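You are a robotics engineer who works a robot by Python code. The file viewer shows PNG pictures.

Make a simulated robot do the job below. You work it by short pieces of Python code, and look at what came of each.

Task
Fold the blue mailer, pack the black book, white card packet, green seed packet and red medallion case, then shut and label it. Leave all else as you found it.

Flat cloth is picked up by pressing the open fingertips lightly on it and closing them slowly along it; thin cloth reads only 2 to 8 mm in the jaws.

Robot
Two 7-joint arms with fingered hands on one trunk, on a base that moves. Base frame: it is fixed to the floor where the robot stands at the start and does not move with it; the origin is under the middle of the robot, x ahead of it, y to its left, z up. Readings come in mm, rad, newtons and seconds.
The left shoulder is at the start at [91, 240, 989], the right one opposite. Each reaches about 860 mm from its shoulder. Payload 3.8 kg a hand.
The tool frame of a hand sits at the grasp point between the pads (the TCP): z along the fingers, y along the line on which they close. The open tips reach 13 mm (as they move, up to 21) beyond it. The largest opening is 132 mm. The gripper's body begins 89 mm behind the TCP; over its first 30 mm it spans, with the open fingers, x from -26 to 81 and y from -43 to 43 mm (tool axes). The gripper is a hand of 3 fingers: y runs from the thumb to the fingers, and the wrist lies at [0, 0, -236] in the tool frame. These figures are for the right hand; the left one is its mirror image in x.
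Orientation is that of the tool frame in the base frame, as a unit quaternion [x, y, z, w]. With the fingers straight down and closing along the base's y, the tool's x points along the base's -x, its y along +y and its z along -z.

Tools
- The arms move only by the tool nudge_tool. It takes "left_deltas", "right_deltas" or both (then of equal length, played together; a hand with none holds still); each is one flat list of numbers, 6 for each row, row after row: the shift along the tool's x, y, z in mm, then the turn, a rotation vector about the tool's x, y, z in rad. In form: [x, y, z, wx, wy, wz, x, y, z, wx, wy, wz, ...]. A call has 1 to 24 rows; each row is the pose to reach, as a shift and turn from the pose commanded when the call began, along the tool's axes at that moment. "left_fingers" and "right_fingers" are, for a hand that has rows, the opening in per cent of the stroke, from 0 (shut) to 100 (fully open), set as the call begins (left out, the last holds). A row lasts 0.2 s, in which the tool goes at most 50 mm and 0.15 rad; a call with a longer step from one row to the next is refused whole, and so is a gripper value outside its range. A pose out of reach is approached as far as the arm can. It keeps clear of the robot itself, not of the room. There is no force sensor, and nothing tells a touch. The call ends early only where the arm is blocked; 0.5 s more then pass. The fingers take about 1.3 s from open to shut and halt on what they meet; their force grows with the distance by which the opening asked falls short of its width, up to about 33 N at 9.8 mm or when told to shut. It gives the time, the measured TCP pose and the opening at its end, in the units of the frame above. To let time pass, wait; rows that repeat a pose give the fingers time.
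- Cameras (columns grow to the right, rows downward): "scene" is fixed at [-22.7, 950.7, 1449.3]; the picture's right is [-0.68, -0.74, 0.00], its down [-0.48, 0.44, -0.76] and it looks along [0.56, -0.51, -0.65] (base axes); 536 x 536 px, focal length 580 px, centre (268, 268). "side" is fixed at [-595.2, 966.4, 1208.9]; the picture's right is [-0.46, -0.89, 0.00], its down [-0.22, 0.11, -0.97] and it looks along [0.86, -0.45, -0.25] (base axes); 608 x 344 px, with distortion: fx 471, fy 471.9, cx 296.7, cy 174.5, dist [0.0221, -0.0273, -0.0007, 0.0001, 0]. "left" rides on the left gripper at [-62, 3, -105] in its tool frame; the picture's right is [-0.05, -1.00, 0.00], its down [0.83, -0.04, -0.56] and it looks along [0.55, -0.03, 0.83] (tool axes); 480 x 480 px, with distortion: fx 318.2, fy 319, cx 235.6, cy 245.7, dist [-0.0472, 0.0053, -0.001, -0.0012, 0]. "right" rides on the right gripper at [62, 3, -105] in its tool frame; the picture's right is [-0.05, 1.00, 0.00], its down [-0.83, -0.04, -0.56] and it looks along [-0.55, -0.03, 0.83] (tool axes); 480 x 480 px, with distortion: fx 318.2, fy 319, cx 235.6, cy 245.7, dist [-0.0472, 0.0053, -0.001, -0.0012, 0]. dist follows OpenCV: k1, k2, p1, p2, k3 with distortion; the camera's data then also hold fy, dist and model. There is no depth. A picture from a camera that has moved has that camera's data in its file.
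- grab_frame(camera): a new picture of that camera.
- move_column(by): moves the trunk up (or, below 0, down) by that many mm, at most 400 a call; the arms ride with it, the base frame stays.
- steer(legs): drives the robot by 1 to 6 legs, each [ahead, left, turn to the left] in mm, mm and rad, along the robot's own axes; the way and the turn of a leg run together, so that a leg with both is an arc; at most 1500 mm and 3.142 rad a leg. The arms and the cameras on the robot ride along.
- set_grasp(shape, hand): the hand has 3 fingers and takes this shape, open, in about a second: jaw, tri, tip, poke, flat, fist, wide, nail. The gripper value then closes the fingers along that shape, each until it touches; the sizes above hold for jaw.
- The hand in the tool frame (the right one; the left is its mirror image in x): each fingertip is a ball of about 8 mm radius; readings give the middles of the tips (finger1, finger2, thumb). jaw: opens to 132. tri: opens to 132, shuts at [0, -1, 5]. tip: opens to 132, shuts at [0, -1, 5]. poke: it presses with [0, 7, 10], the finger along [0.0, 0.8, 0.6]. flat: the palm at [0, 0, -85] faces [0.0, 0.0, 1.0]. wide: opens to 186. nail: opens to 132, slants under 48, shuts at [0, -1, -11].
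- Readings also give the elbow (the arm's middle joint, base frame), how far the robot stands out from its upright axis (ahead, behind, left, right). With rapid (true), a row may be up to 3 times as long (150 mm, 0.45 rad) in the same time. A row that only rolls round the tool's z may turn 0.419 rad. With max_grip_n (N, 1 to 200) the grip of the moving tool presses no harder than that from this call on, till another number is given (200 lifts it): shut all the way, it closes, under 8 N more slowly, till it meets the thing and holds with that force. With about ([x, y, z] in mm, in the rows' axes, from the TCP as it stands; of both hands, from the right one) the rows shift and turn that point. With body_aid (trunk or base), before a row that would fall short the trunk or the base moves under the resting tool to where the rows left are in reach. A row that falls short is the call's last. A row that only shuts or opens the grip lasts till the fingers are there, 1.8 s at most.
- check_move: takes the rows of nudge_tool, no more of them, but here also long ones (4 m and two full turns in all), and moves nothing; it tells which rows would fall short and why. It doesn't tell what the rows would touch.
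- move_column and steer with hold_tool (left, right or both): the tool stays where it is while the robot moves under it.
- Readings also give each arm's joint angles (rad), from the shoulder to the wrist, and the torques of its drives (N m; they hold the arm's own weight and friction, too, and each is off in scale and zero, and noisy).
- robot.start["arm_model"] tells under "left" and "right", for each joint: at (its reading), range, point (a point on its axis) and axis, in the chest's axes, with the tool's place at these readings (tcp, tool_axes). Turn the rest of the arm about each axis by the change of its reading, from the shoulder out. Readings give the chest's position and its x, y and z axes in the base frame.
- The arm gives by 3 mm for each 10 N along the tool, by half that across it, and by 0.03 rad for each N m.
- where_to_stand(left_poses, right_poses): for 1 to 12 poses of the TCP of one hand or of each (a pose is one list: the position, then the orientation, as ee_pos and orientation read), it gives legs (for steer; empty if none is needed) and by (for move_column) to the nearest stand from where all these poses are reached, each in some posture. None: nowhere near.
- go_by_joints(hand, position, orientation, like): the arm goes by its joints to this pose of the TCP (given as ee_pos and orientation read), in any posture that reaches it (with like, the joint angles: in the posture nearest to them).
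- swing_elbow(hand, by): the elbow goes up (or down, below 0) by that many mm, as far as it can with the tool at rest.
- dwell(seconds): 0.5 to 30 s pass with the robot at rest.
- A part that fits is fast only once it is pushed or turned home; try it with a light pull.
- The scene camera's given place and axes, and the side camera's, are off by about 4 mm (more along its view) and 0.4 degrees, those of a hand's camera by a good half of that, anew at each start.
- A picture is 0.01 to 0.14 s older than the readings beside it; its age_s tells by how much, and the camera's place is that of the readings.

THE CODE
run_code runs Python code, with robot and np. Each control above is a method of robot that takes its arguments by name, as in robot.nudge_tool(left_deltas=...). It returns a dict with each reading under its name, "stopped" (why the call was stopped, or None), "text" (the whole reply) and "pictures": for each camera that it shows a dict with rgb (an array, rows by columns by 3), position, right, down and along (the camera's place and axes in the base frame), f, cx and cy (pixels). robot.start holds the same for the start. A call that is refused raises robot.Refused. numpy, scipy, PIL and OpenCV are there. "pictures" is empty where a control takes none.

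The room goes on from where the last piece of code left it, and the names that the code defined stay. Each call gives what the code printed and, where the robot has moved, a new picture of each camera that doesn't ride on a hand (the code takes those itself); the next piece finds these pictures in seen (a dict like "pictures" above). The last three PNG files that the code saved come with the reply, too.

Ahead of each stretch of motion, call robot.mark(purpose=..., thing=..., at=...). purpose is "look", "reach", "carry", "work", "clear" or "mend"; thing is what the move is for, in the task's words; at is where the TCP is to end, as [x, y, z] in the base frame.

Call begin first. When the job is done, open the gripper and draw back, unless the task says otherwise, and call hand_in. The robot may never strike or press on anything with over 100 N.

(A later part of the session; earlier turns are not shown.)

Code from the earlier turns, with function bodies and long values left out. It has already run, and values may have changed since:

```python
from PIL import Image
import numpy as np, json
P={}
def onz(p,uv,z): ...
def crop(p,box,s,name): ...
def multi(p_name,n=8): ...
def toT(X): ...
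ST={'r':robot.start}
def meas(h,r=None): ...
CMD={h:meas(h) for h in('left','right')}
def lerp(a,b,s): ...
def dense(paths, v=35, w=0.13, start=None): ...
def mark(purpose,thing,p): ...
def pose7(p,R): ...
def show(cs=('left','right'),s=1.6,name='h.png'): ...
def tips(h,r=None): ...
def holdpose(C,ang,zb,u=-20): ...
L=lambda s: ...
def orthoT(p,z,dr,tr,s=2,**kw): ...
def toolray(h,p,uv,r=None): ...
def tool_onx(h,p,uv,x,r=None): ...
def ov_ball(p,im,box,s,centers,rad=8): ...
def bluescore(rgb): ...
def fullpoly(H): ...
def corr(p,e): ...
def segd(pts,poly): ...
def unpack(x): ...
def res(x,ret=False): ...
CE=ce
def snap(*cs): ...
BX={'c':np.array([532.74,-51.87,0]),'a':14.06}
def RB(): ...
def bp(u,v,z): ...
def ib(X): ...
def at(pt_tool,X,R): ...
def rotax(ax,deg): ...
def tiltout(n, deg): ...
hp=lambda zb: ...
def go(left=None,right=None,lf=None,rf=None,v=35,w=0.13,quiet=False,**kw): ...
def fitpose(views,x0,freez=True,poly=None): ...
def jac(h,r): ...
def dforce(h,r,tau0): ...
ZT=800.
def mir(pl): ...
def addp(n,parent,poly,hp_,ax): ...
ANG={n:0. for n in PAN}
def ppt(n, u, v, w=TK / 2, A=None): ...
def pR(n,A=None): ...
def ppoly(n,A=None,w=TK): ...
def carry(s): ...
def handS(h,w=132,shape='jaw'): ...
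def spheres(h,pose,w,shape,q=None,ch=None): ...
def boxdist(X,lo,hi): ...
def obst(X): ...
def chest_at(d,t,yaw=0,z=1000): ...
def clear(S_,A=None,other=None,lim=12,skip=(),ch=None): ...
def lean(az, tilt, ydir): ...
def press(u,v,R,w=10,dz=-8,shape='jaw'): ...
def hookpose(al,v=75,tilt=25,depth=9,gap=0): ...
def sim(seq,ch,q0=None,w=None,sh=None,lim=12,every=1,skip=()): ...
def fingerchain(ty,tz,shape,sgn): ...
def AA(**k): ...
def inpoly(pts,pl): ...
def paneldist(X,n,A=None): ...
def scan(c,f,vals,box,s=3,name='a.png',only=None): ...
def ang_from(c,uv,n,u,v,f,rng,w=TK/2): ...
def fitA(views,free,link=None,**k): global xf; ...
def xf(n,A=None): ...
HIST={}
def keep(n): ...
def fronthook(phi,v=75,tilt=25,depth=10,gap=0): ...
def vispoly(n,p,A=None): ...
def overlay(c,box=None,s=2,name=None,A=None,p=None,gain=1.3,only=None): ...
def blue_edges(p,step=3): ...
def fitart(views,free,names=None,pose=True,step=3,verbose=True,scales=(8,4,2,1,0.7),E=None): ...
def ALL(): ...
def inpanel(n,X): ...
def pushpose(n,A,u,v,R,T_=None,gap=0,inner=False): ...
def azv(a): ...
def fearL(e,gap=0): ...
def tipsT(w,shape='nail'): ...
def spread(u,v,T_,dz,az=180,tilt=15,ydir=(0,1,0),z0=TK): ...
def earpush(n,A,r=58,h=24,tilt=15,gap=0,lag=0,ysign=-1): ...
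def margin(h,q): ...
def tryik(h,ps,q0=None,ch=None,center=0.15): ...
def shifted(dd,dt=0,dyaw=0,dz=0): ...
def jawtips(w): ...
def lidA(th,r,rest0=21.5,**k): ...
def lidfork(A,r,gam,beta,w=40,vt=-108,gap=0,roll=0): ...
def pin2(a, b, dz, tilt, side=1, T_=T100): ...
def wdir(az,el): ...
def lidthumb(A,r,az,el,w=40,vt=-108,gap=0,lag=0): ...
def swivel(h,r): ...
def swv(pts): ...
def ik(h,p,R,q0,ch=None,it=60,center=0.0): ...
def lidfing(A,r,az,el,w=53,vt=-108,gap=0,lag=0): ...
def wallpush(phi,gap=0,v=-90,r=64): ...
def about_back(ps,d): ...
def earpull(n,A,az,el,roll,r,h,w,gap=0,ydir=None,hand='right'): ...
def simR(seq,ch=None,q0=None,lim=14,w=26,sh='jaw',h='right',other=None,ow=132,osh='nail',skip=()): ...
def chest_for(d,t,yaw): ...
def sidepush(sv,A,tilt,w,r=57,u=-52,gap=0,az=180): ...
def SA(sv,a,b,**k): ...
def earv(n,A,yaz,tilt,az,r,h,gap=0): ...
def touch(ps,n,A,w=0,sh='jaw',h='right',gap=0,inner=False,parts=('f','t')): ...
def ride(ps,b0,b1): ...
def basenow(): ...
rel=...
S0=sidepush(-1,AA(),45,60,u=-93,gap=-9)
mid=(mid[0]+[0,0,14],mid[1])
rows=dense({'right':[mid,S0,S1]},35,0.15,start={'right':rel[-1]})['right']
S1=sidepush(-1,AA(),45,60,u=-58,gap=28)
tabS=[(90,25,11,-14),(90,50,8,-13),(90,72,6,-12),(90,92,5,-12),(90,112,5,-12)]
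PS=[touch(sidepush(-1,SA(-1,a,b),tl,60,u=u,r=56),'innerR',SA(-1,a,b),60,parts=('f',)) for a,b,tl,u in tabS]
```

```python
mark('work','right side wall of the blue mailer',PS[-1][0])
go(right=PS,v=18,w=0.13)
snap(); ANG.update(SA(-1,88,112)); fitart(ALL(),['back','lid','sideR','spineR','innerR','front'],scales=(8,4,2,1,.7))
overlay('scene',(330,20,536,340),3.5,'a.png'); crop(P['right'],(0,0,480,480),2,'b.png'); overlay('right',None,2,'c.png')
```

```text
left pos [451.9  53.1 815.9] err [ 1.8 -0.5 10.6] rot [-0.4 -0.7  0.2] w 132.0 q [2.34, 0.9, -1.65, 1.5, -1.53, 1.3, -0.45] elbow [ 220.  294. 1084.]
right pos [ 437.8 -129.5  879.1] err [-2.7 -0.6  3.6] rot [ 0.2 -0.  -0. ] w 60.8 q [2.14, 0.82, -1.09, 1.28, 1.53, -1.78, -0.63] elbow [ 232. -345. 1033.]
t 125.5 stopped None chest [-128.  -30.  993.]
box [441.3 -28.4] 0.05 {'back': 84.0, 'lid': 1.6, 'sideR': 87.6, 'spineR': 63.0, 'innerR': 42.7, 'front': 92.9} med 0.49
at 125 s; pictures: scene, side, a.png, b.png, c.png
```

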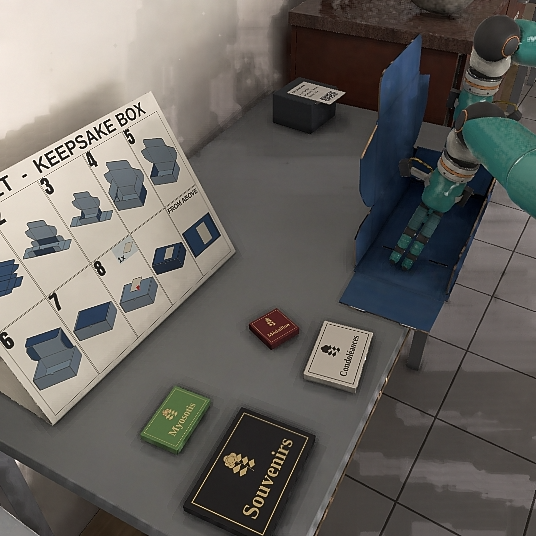

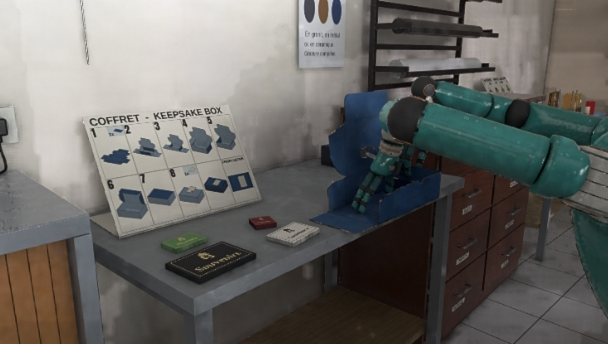

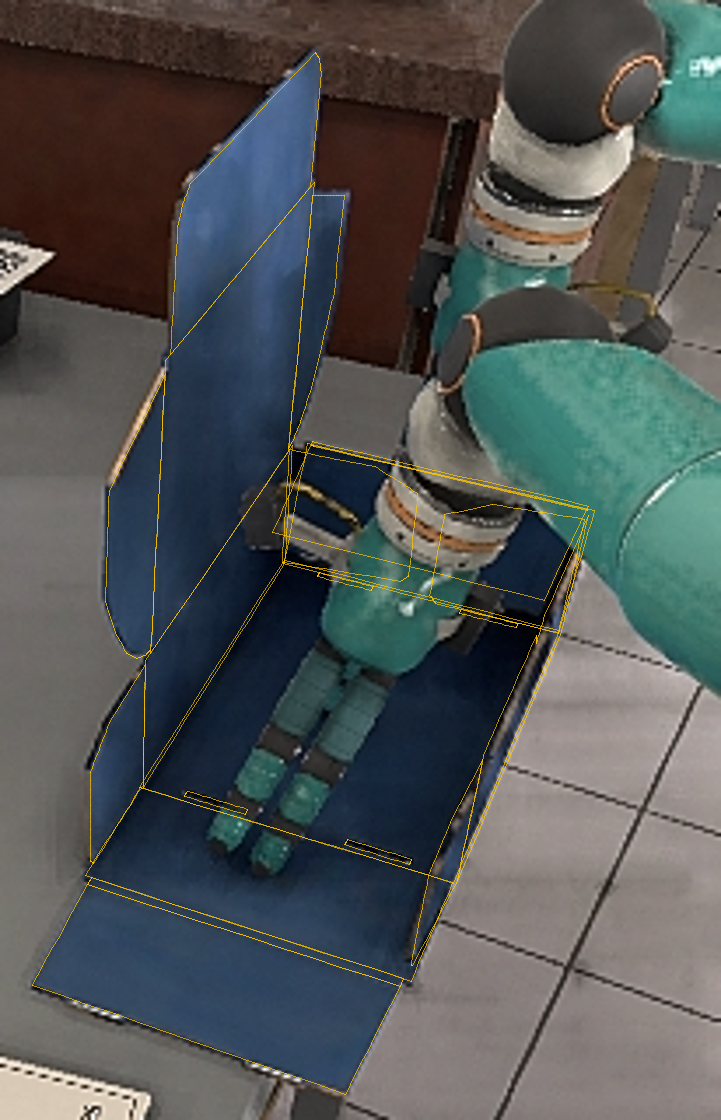

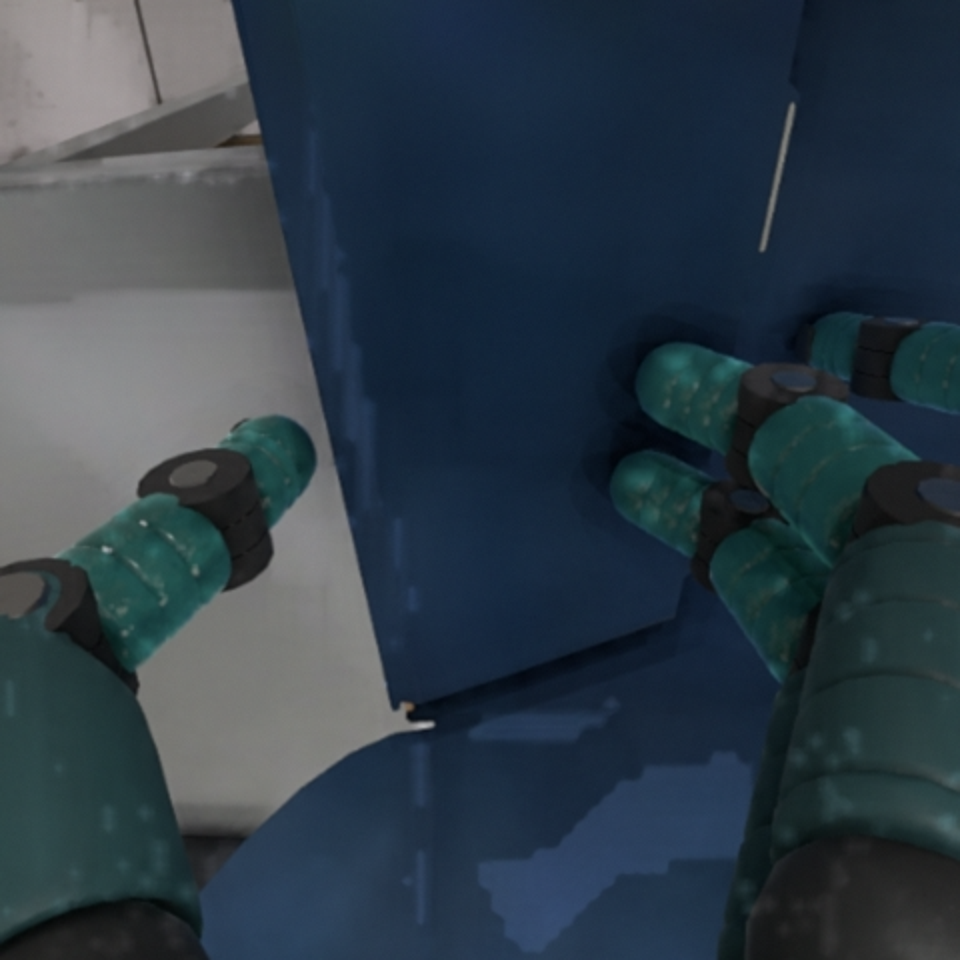

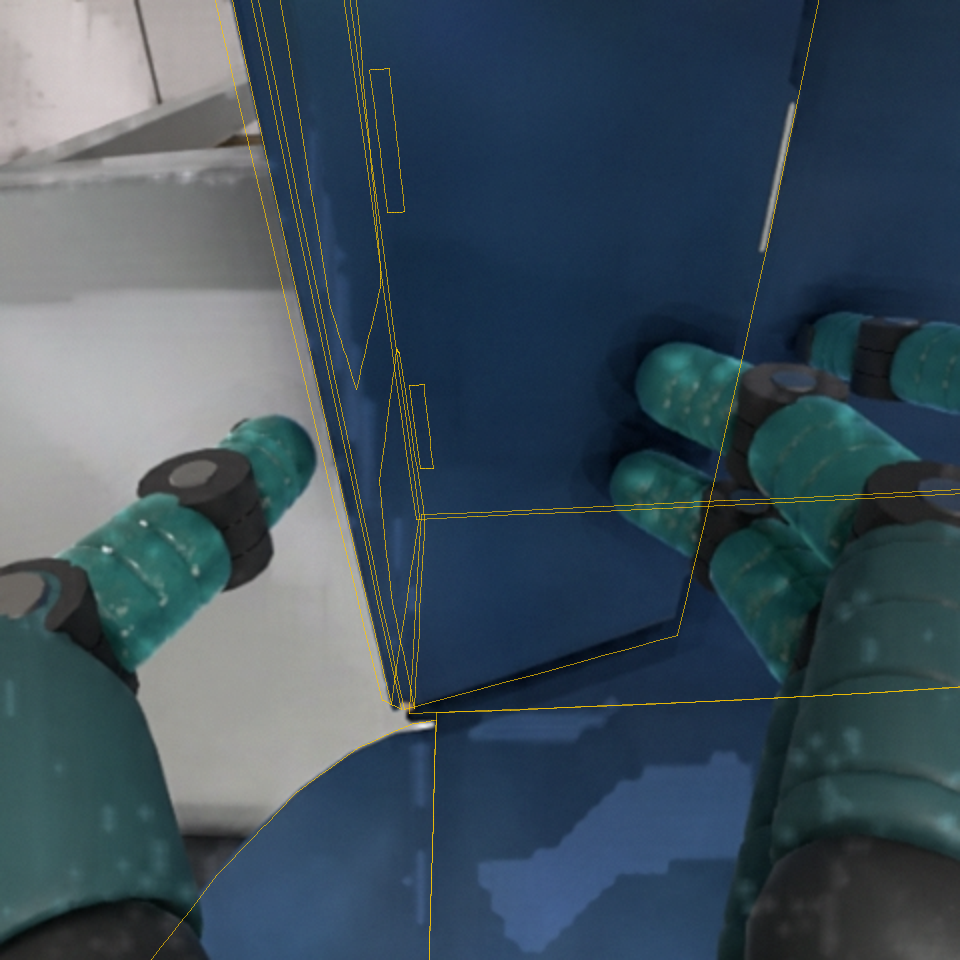

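```python
keep('SR106'); BX['c']=np.array([441.2,-28.8,0]); BX['a']=-0.05
R5=lean(180,4,[0,1,0])
def sq(sv,w,z,thumbgap=1.5,u=0,R=None):
    R=lean(180,4,[0,-sv,0]) if R is None else R
    return at([0,-w/2-9,4],bp(u,sv*(123.7+8.3+thumbgap),z),R)
mark('work','right side wall of the blue mailer',sq(-1,8.4,24,0)[0])
go(right=[sq(-1,47,58,3),sq(-1,47,45,1.5)],rf=36,v=14,quiet=True); print(ib(tips('right')).round(1).tolist(),ST['r']['right_grip_width'])
go(right=[sq(-1,33,38,3),sq(-1,33,31,1.5)],rf=25,v=14); print(ib(tips('right')).round(1).tolist())
snap(); ANG.update(SA(-1,89,152)); fitart(ALL(),['back','lid','sideR','spineR','innerR','front'],scales=(8,4,2,1,.7))
overlay('scene',(330,20,536,340),3.5,'a.png'); crop(P['right'],(0,0,480,480),2,'b.png'); overlay('right',None,2,'c.png')
```

```text
[[-10.6, -66.3, 45.9], [12.5, -68.2, 47.6], [0.2, -133.3, 46.8]] 48.7
left pos [451.8  52.8 815.8] err [ 1.7 -0.8 10.5] rot [-0.4 -0.7  0.2] w 132.0 q [2.35, 0.9, -1.65, 1.5, -1.52, 1.3, -0.46] elbow [ 221.  291. 1083.]
right pos [ 439.7 -138.4  838.1] err [-1.2 -1.6  3.1] rot [-0.1 -0.  -0.1] w 32.2 q [2.09, 0.84, -1.14, 1.31, 1.53, -1.72, -0.64] elbow [ 231. -356. 1017.]
t 127.5 stopped None chest [-129.  -31.  990.]
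[[-12.9, -87.5, 32.4], [10.8, -89.6, 34.9], [-1.1, -131.4, 34.9]]
box [441.5 -28.3] 0.09 {'back': 86.3, 'lid': 1.4, 'sideR': 88.7, 'spineR': 81.3, 'innerR': 78.5, 'front': 92.8} med 0.57
at 128 s; pictures: scene, side, a.png, b.png, c.png
```

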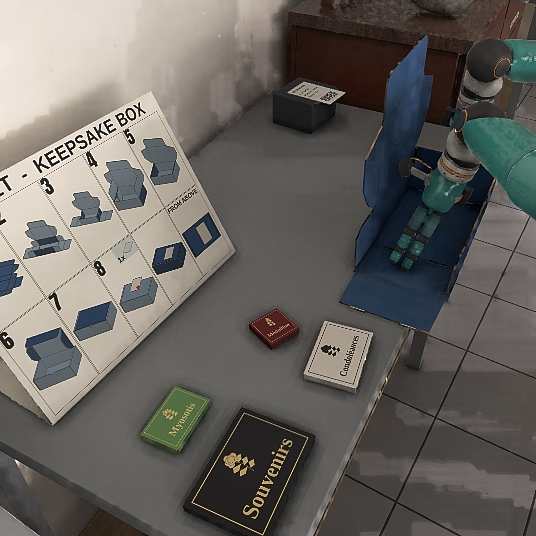

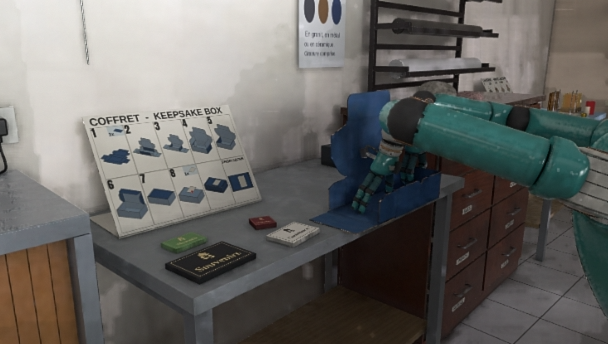

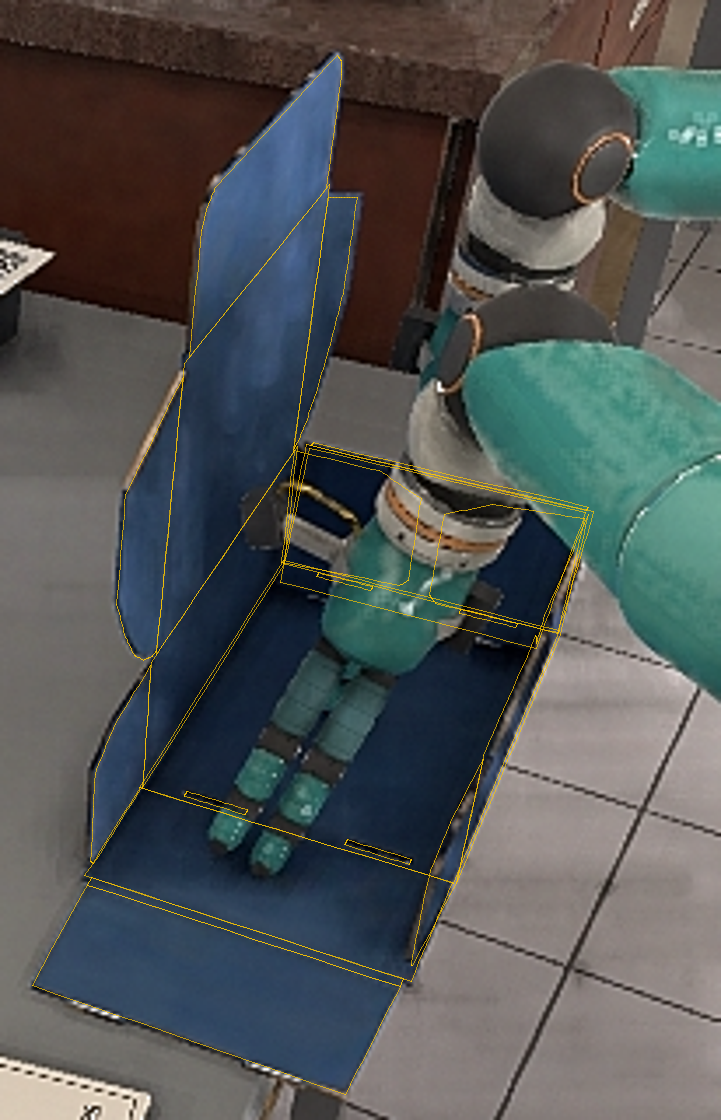

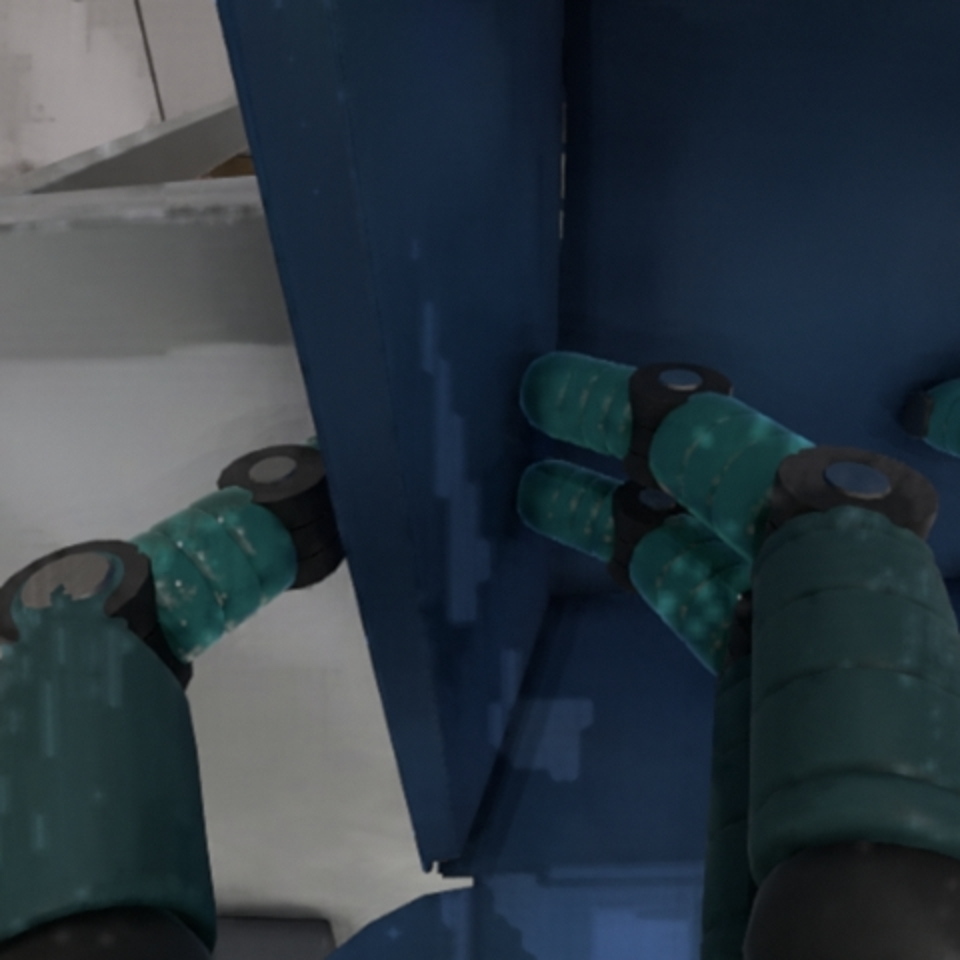

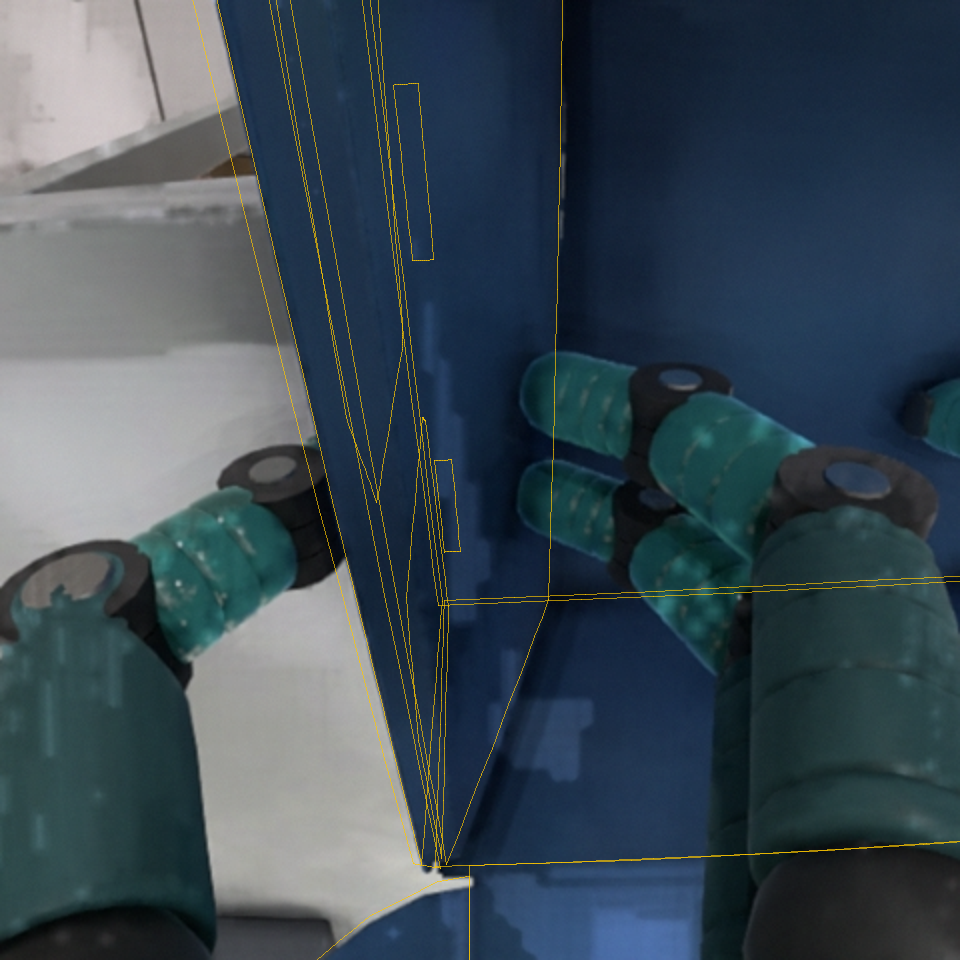

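```python
keep('SR160')
p1=sq(-1,8.4,26,0.3)
go(right=[p1,p1,p1],rf=0,v=14,max_grip_n=20); print(ib(tips('right')).round(1).tolist())
snap(); ANG.update(SA(-1,90,180)); fitart(ALL(),['back','lid','front'],scales=(8,4,2,1,.7))
overlay('scene',(330,20,536,340),3.5,'a.png'); crop(P['right'],(0,0,480,480),2,'b.png'); overlay('right',None,2,'c.png')
```

```text
left pos [451.9  53.4 815.6] err [ 1.7 -0.1 10.3] rot [-0.2 -0.6  0.1] w 131.3 q [2.35, 0.9, -1.65, 1.5, -1.53, 1.3, -0.46] elbow [ 221.  291. 1083.]
right pos [ 440.  -144.4  836.6] err [-1.4  3.   6.6] rot [ 0.4 -0.3 -0.1] w 27.0 q [2.08, 0.86, -1.13, 1.33, 1.52, -1.71, -0.65] elbow [ 224. -361. 1015.]
t 128.9 stopped None chest [-129.  -30.  990.]
[[-13.3, -96.7, 31.5], [11.1, -98.7, 33.4], [-1.4, -132.5, 34.0]]
box [441.4 -31.9] 0.01 {'back': 85.7, 'lid': 1.9, 'front': 92.7} med 0.87
at 129 s; pictures: scene, side, a.png, b.png, c.png
```

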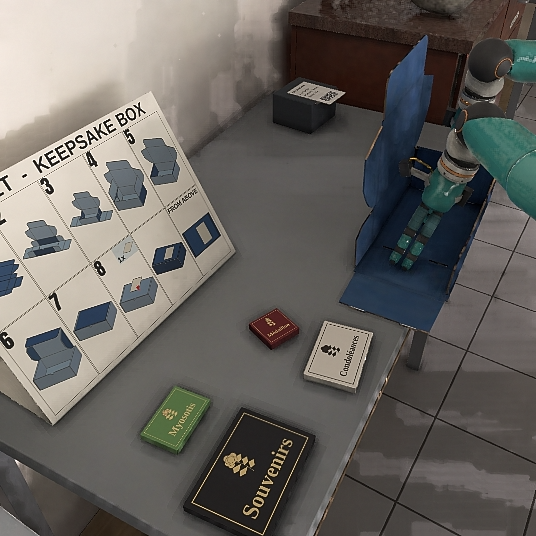

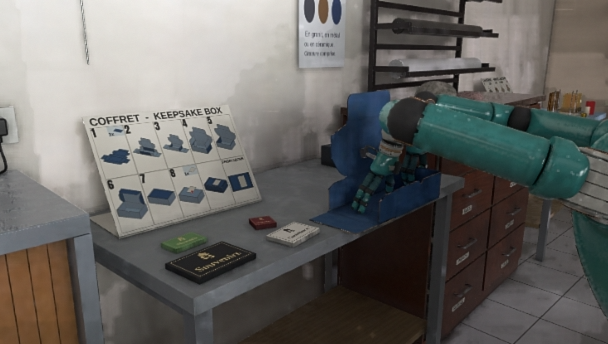

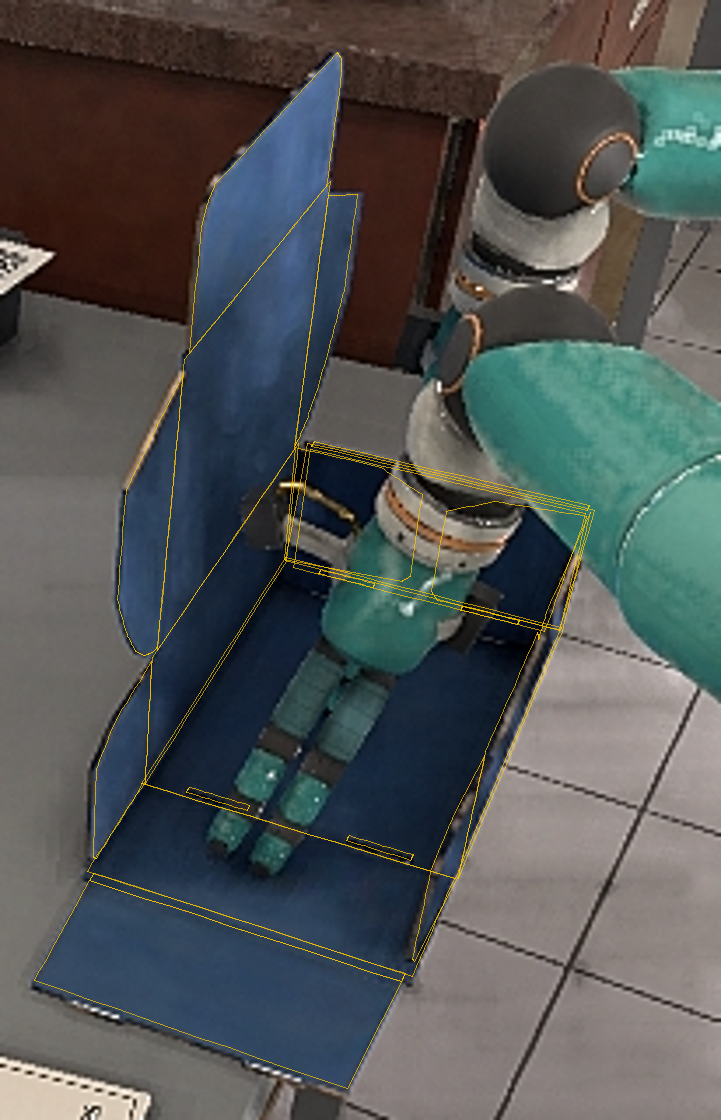

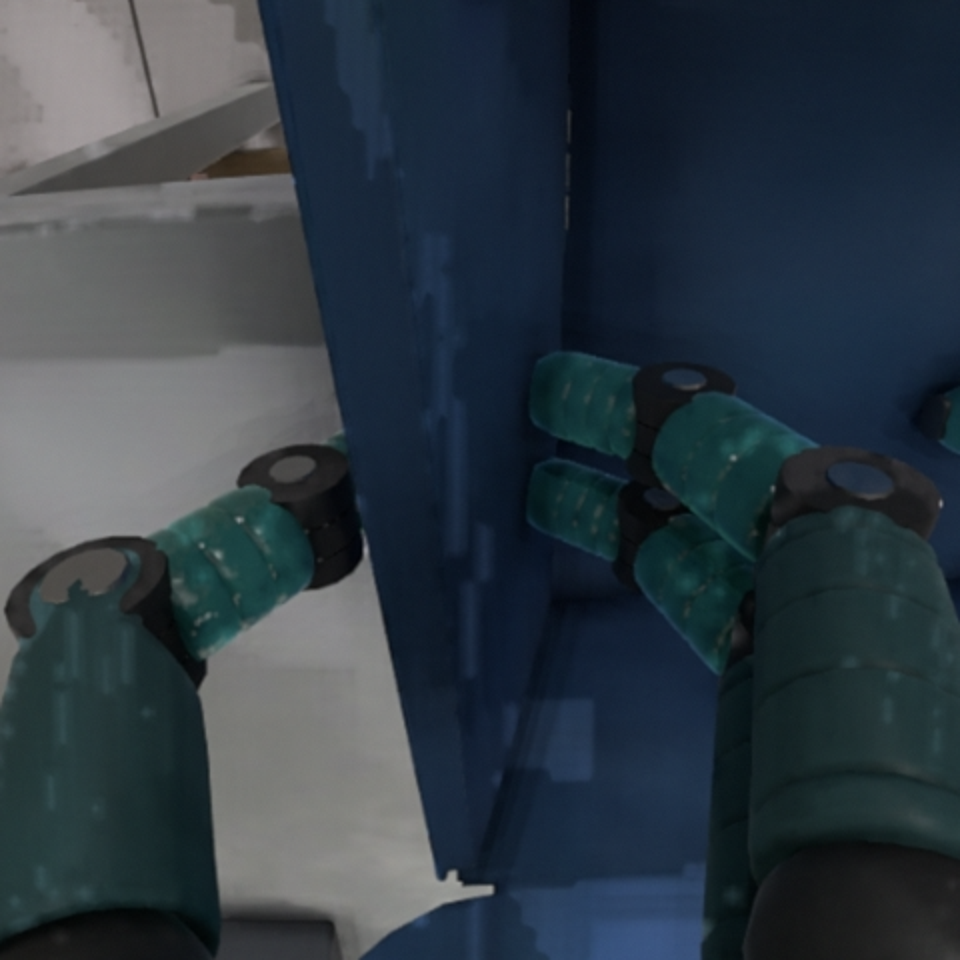

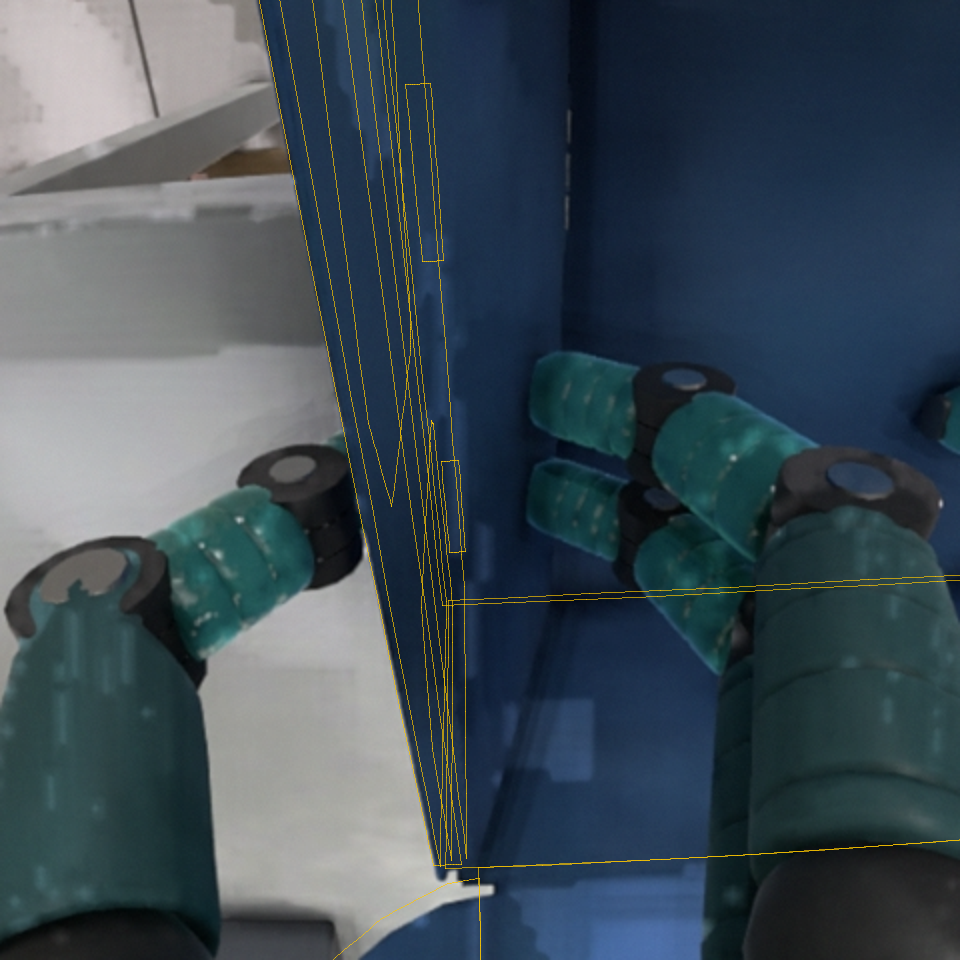

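```python
keep('SRstuck'); BX['c']=np.array([441.4,-28.8,0]); ANG.update(SA(-1,89,163))
P['scene']=corr(multi('scene',8),CE['scene']); P['right']=corr(multi('right',6),CE['right']); P['side']=corr(multi('side',6),CE['side'])
fitart(ALL(),['back','lid','sideR','spineR','innerR','front'],scales=(4,2,1,.7))
def boost(p,g=0.55):
    q=dict(p); q['rgb']=(np.clip((p['rgb']/255.*1.6),0,1)**g*255).astype(np.uint8); return q
crop(boost(P['scene']),(395,135,505,225),9,'a.png'); crop(boost(P['right']),(80,0,400,480),2.6,'b.png'); overlay('right',(80,0,400,480),2.6,'c.png',p=boost(P['right']))
print(ST['r']['right_joint torques'],HIST['SR160'][3]['right_joint torques'],HIST['SR106'][3]['right_joint torques'])
print(dforce('right',ST['r'],np.array(HIST['SR160'][3]['right_joint torques'])))
```

```text
box [441.6 -28.4] 0.14 {'back': 86.3, 'lid': 1.5, 'sideR': 87.8, 'spineR': 74.2, 'innerR': 75.3, 'front': 92.7} med 0.57
[9.44, 1.53, 3.76, 0.12, 0.46, 0.0, 0.23] [12.36, 0.0, 6.57, 0.69, 1.03, 1.27, 0.16] [12.26, 2.3, 6.12, 0.1, 0.02, 0.15, 0.24]
[1.15770714 5.3748006  4.44938663]
at 129 s; pictures: a.png, b.png, c.png
```

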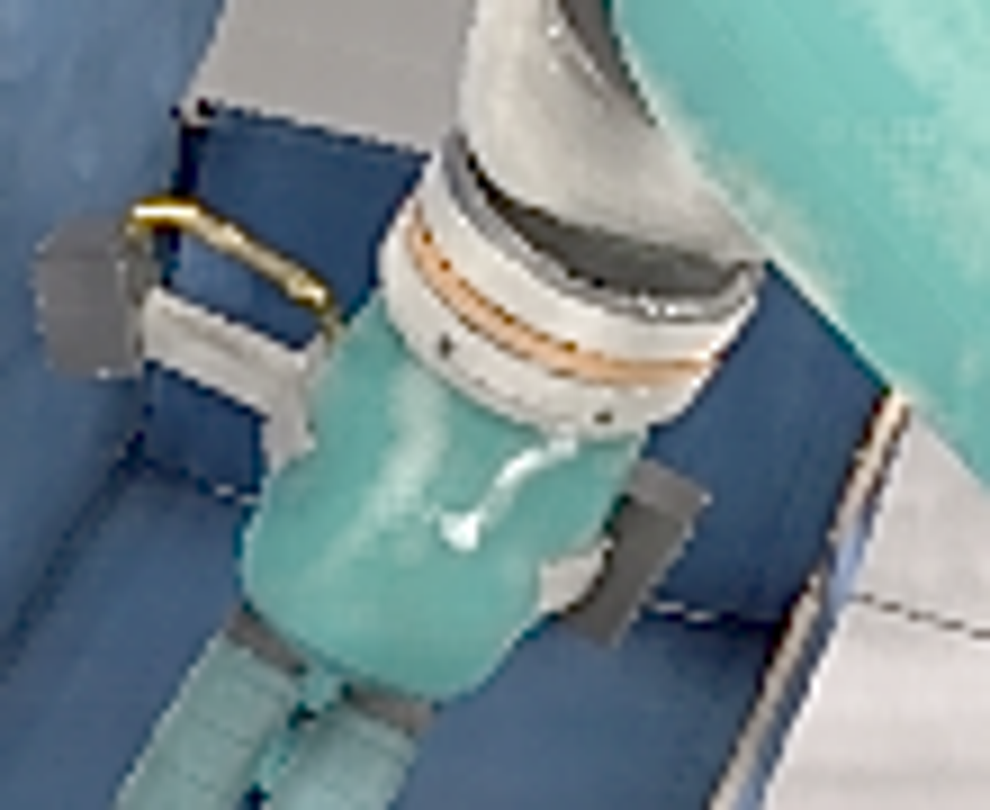

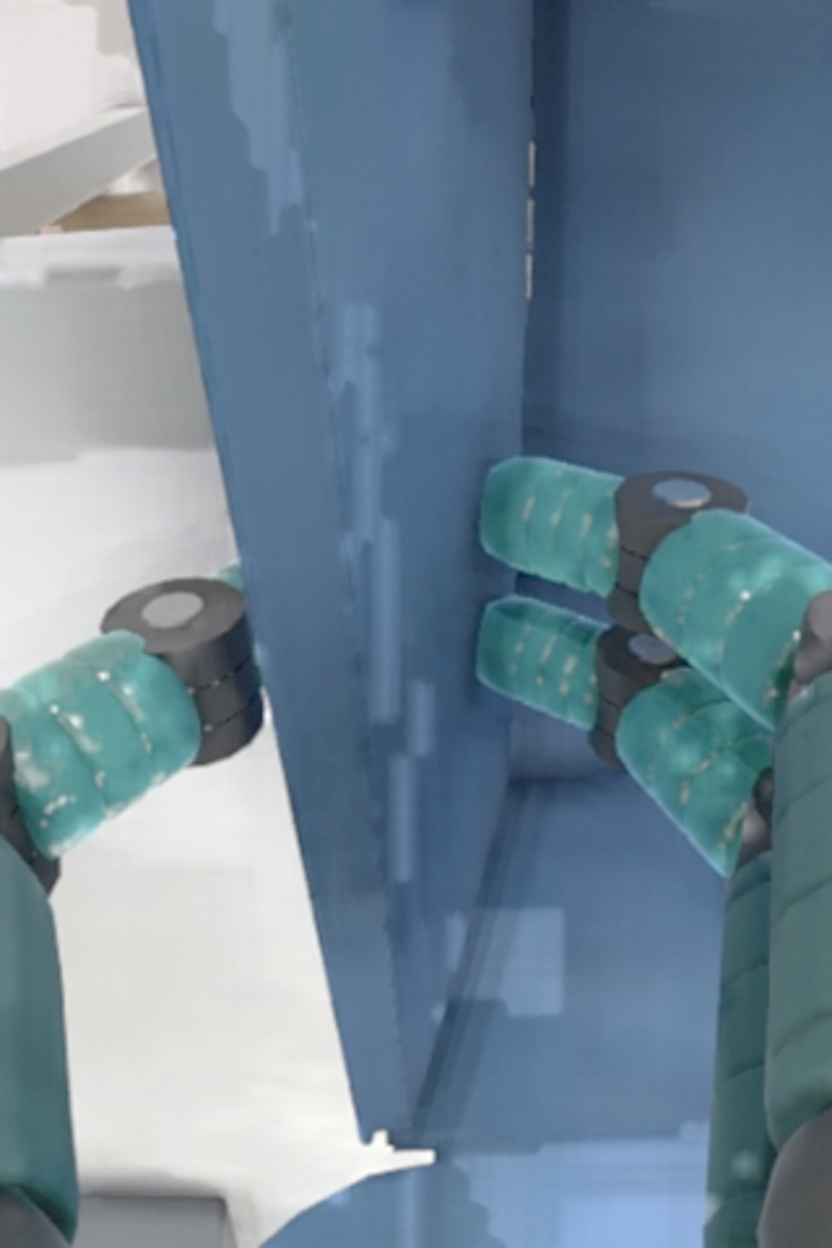

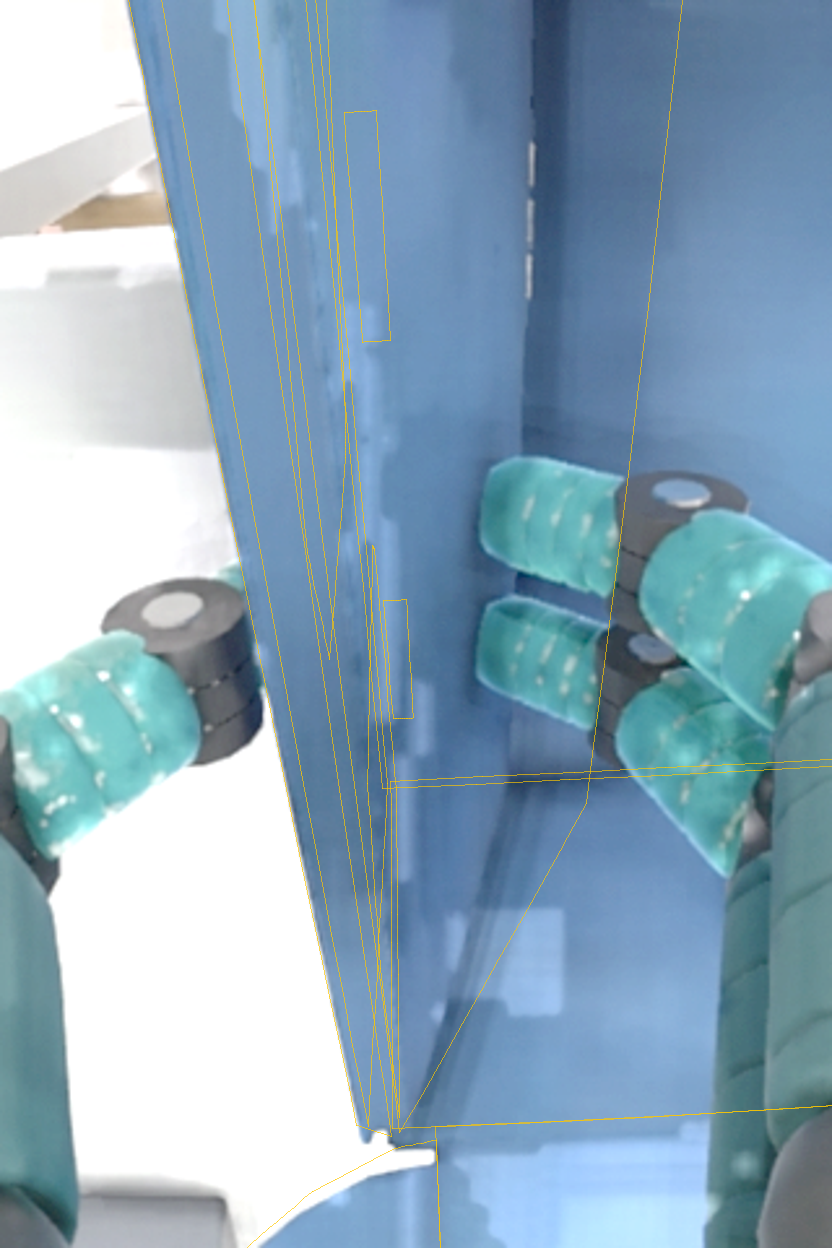

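```python
BX['c']=np.array([441.5,-28.5,0]); BX['a']=0.1
def ibz(p,uv,z): return ib(toT(onz(p,np.array(uv,float),ZT+z))).round(1)
pr=P['right']; ps_=P['scene']
for z in (2.4,6,10):
    print(z,ibz(pr,[[80+531/2.6,143/2.6],[80+528/2.6,296/2.6],[80+522/2.6,440/2.6],[80+510/2.6,780/2.6]],z).tolist(), ibz(ps_,[[395+220/9-.5,135+492/9-.5],[395+660/9-.5,135+607/9-.5],[395+725/9-.5,135+620/9-.5],[395+140/9-.5,135+462/9-.5]],z).tolist())
p0=HIST['SR160'][0]['right']
for z in (2.4,6,10): print('before',z,ibz(p0,[[282,52],[281,118]],z).tolist())
crop(boost(pr),(250,0,330,140),8,'a.png'); crop(boost(p0),(250,0,330,140),8,'b.png')
im=Image.new('RGB',(1280,1120)); im.paste(Image.open('b.png'),(0,0)); im.paste(Image.open('a.png'),(640,0)); im.save('a.png')
crop(boost(pr),(190,380,290,460),10,'b.png')
crop(boost(HIST['SR106'][0]['right']),(340,0,440,160),7,'c.png')
```

```text
2.4 [[-52.1, -92.3, 2.4], [-30.9, -92.0, 2.4], [-6.7, -92.1, 2.4], [79.8, -91.7, 2.4]] [[53.9, -94.9, 2.4], [-44.3, -94.7, 2.4], [-58.0, -96.2, 2.4], [73.6, -98.6, 2.4]]
6 [[-52.6, -92.8, 6.0], [-31.9, -92.5, 6.0], [-8.4, -92.6, 6.0], [75.8, -92.2, 6.0]] [[52.9, -89.2, 6.0], [-44.9, -88.9, 6.0], [-58.5, -90.4, 6.0], [72.4, -92.9, 6.0]]
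10 [[-53.1, -93.4, 10.0], [-33.1, -93.1, 10.0], [-10.2, -93.2, 10.0], [71.4, -92.8, 10.0]] [[51.7, -82.8, 10.0], [-45.4, -82.6, 10.0], [-59.0, -84.1, 10.0], [71.1, -86.5, 10.0]]
before 2.4 [[-52.7, -87.2, 2.4], [-28.8, -87.0, 2.4]]
before 6 [[-53.1, -87.6, 6.0], [-29.8, -87.4, 6.0]]
before 10 [[-53.5, -88.1, 10.0], [-30.9, -87.9, 10.0]]
at 129 s; pictures: a.png, b.png, c.png
```

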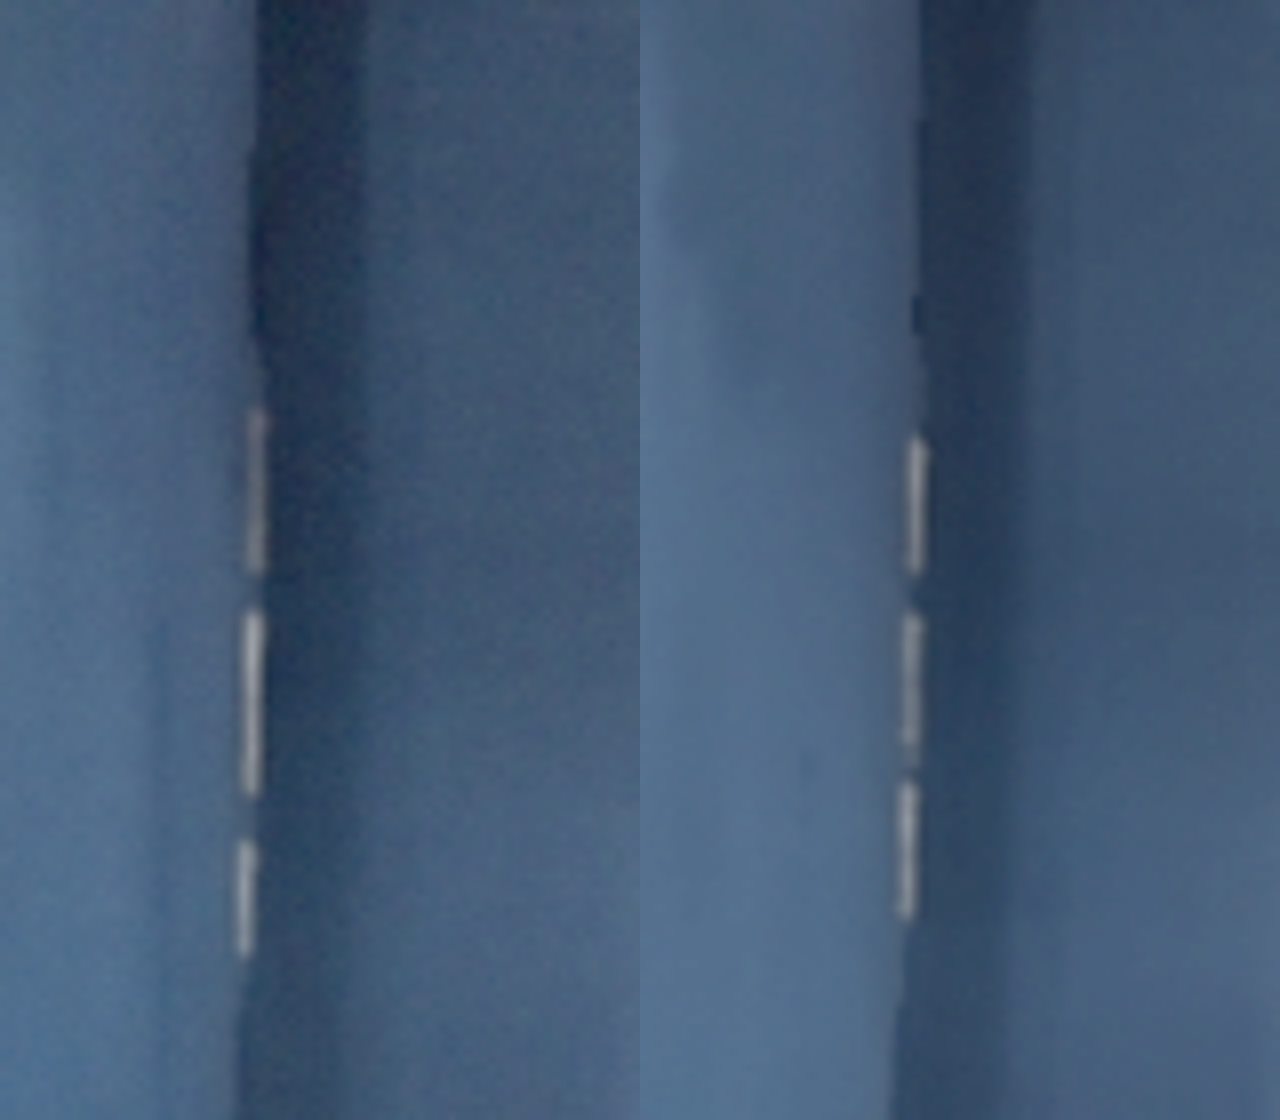

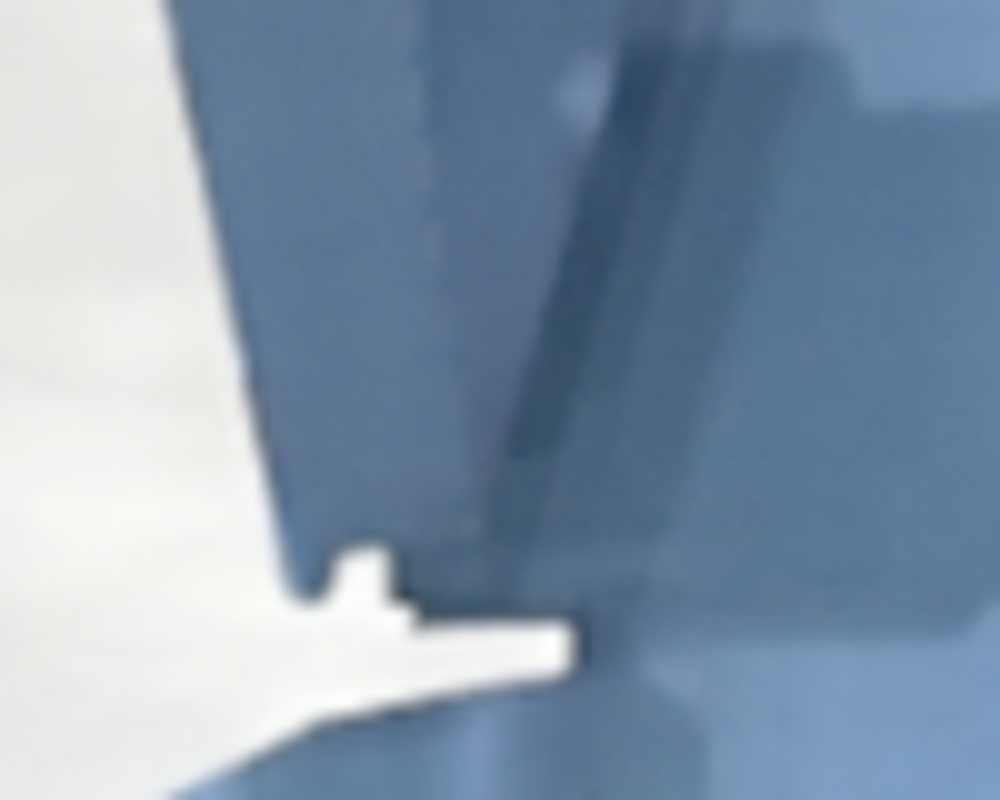

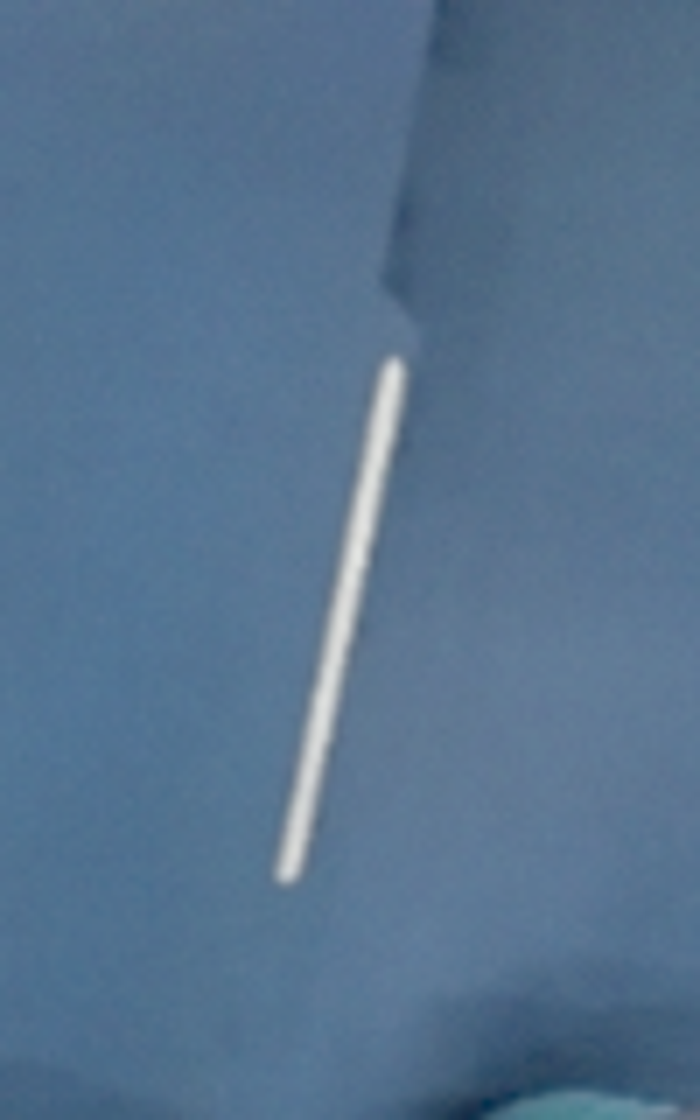

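```python
def rollsq(sv,deg,vc,z,u=0):
    R=rotax(RB()@[1,0,0],-sv*deg)@lean(180,4,[0,-sv,0]); return at([0,0,4.5],bp(u,sv*vc,z),R)
print(ib(meas('right')[0]).round(1),ib(CMD['right'][0]).round(1), ST['r']['right_fingertips'])
p2=rollsq(-1,6,118.5,31); p3=rollsq(-1,12,119,32)
print(ib(jawtips(18)@p3[1].T+p3[0]).round(1))
mark('work','right side wall of the blue mailer',p3[0])
go(right=[p2,p3,p3],rf=0,v=14,w=0.11,max_grip_n=200); print(ib(tips('right')).round(1).tolist())
snap(); crop(boost(P['right']),(0,0,480,480),2,'b.png'); crop(boost(P['scene']),(375,115,525,275),6,'a.png')
```

```text
[  -1.7 -115.9   36.6] [  -0.3 -118.9   30. ] [[12.0, 19.3, 4.4], [-12.5, 17.4, 4.3], [-0.1, -16.4, 2.5]]
[[ -11.9 -102.1   34.4]
 [  12.  -102.5   36.1]
 [  -0.  -136.7   28.7]]
left pos [451.9  52.6 815.7] err [ 1.7 -1.  10.4] rot [-0.4 -0.6  0.1] w 131.9 q [2.35, 0.9, -1.65, 1.5, -1.52, 1.3, -0.46] elbow [ 222.  292. 1083.]
right pos [ 440.5 -149.1  835.9] err [-0.9 -0.7 -0.5] rot [-0.3 -0.  -0.1] w 15.6 q [1.98, 0.95, -1.02, 1.38, 1.61, -1.6, -0.69] elbow [ 215. -394. 1003.]
t 130.0 stopped None chest [-129.  -31.  990.]
[[-13.4, -109.9, 34.9], [11.4, -110.5, 36.0], [-1.0, -130.0, 33.3]]
at 130 s; pictures: scene, side, b.png, a.png
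```

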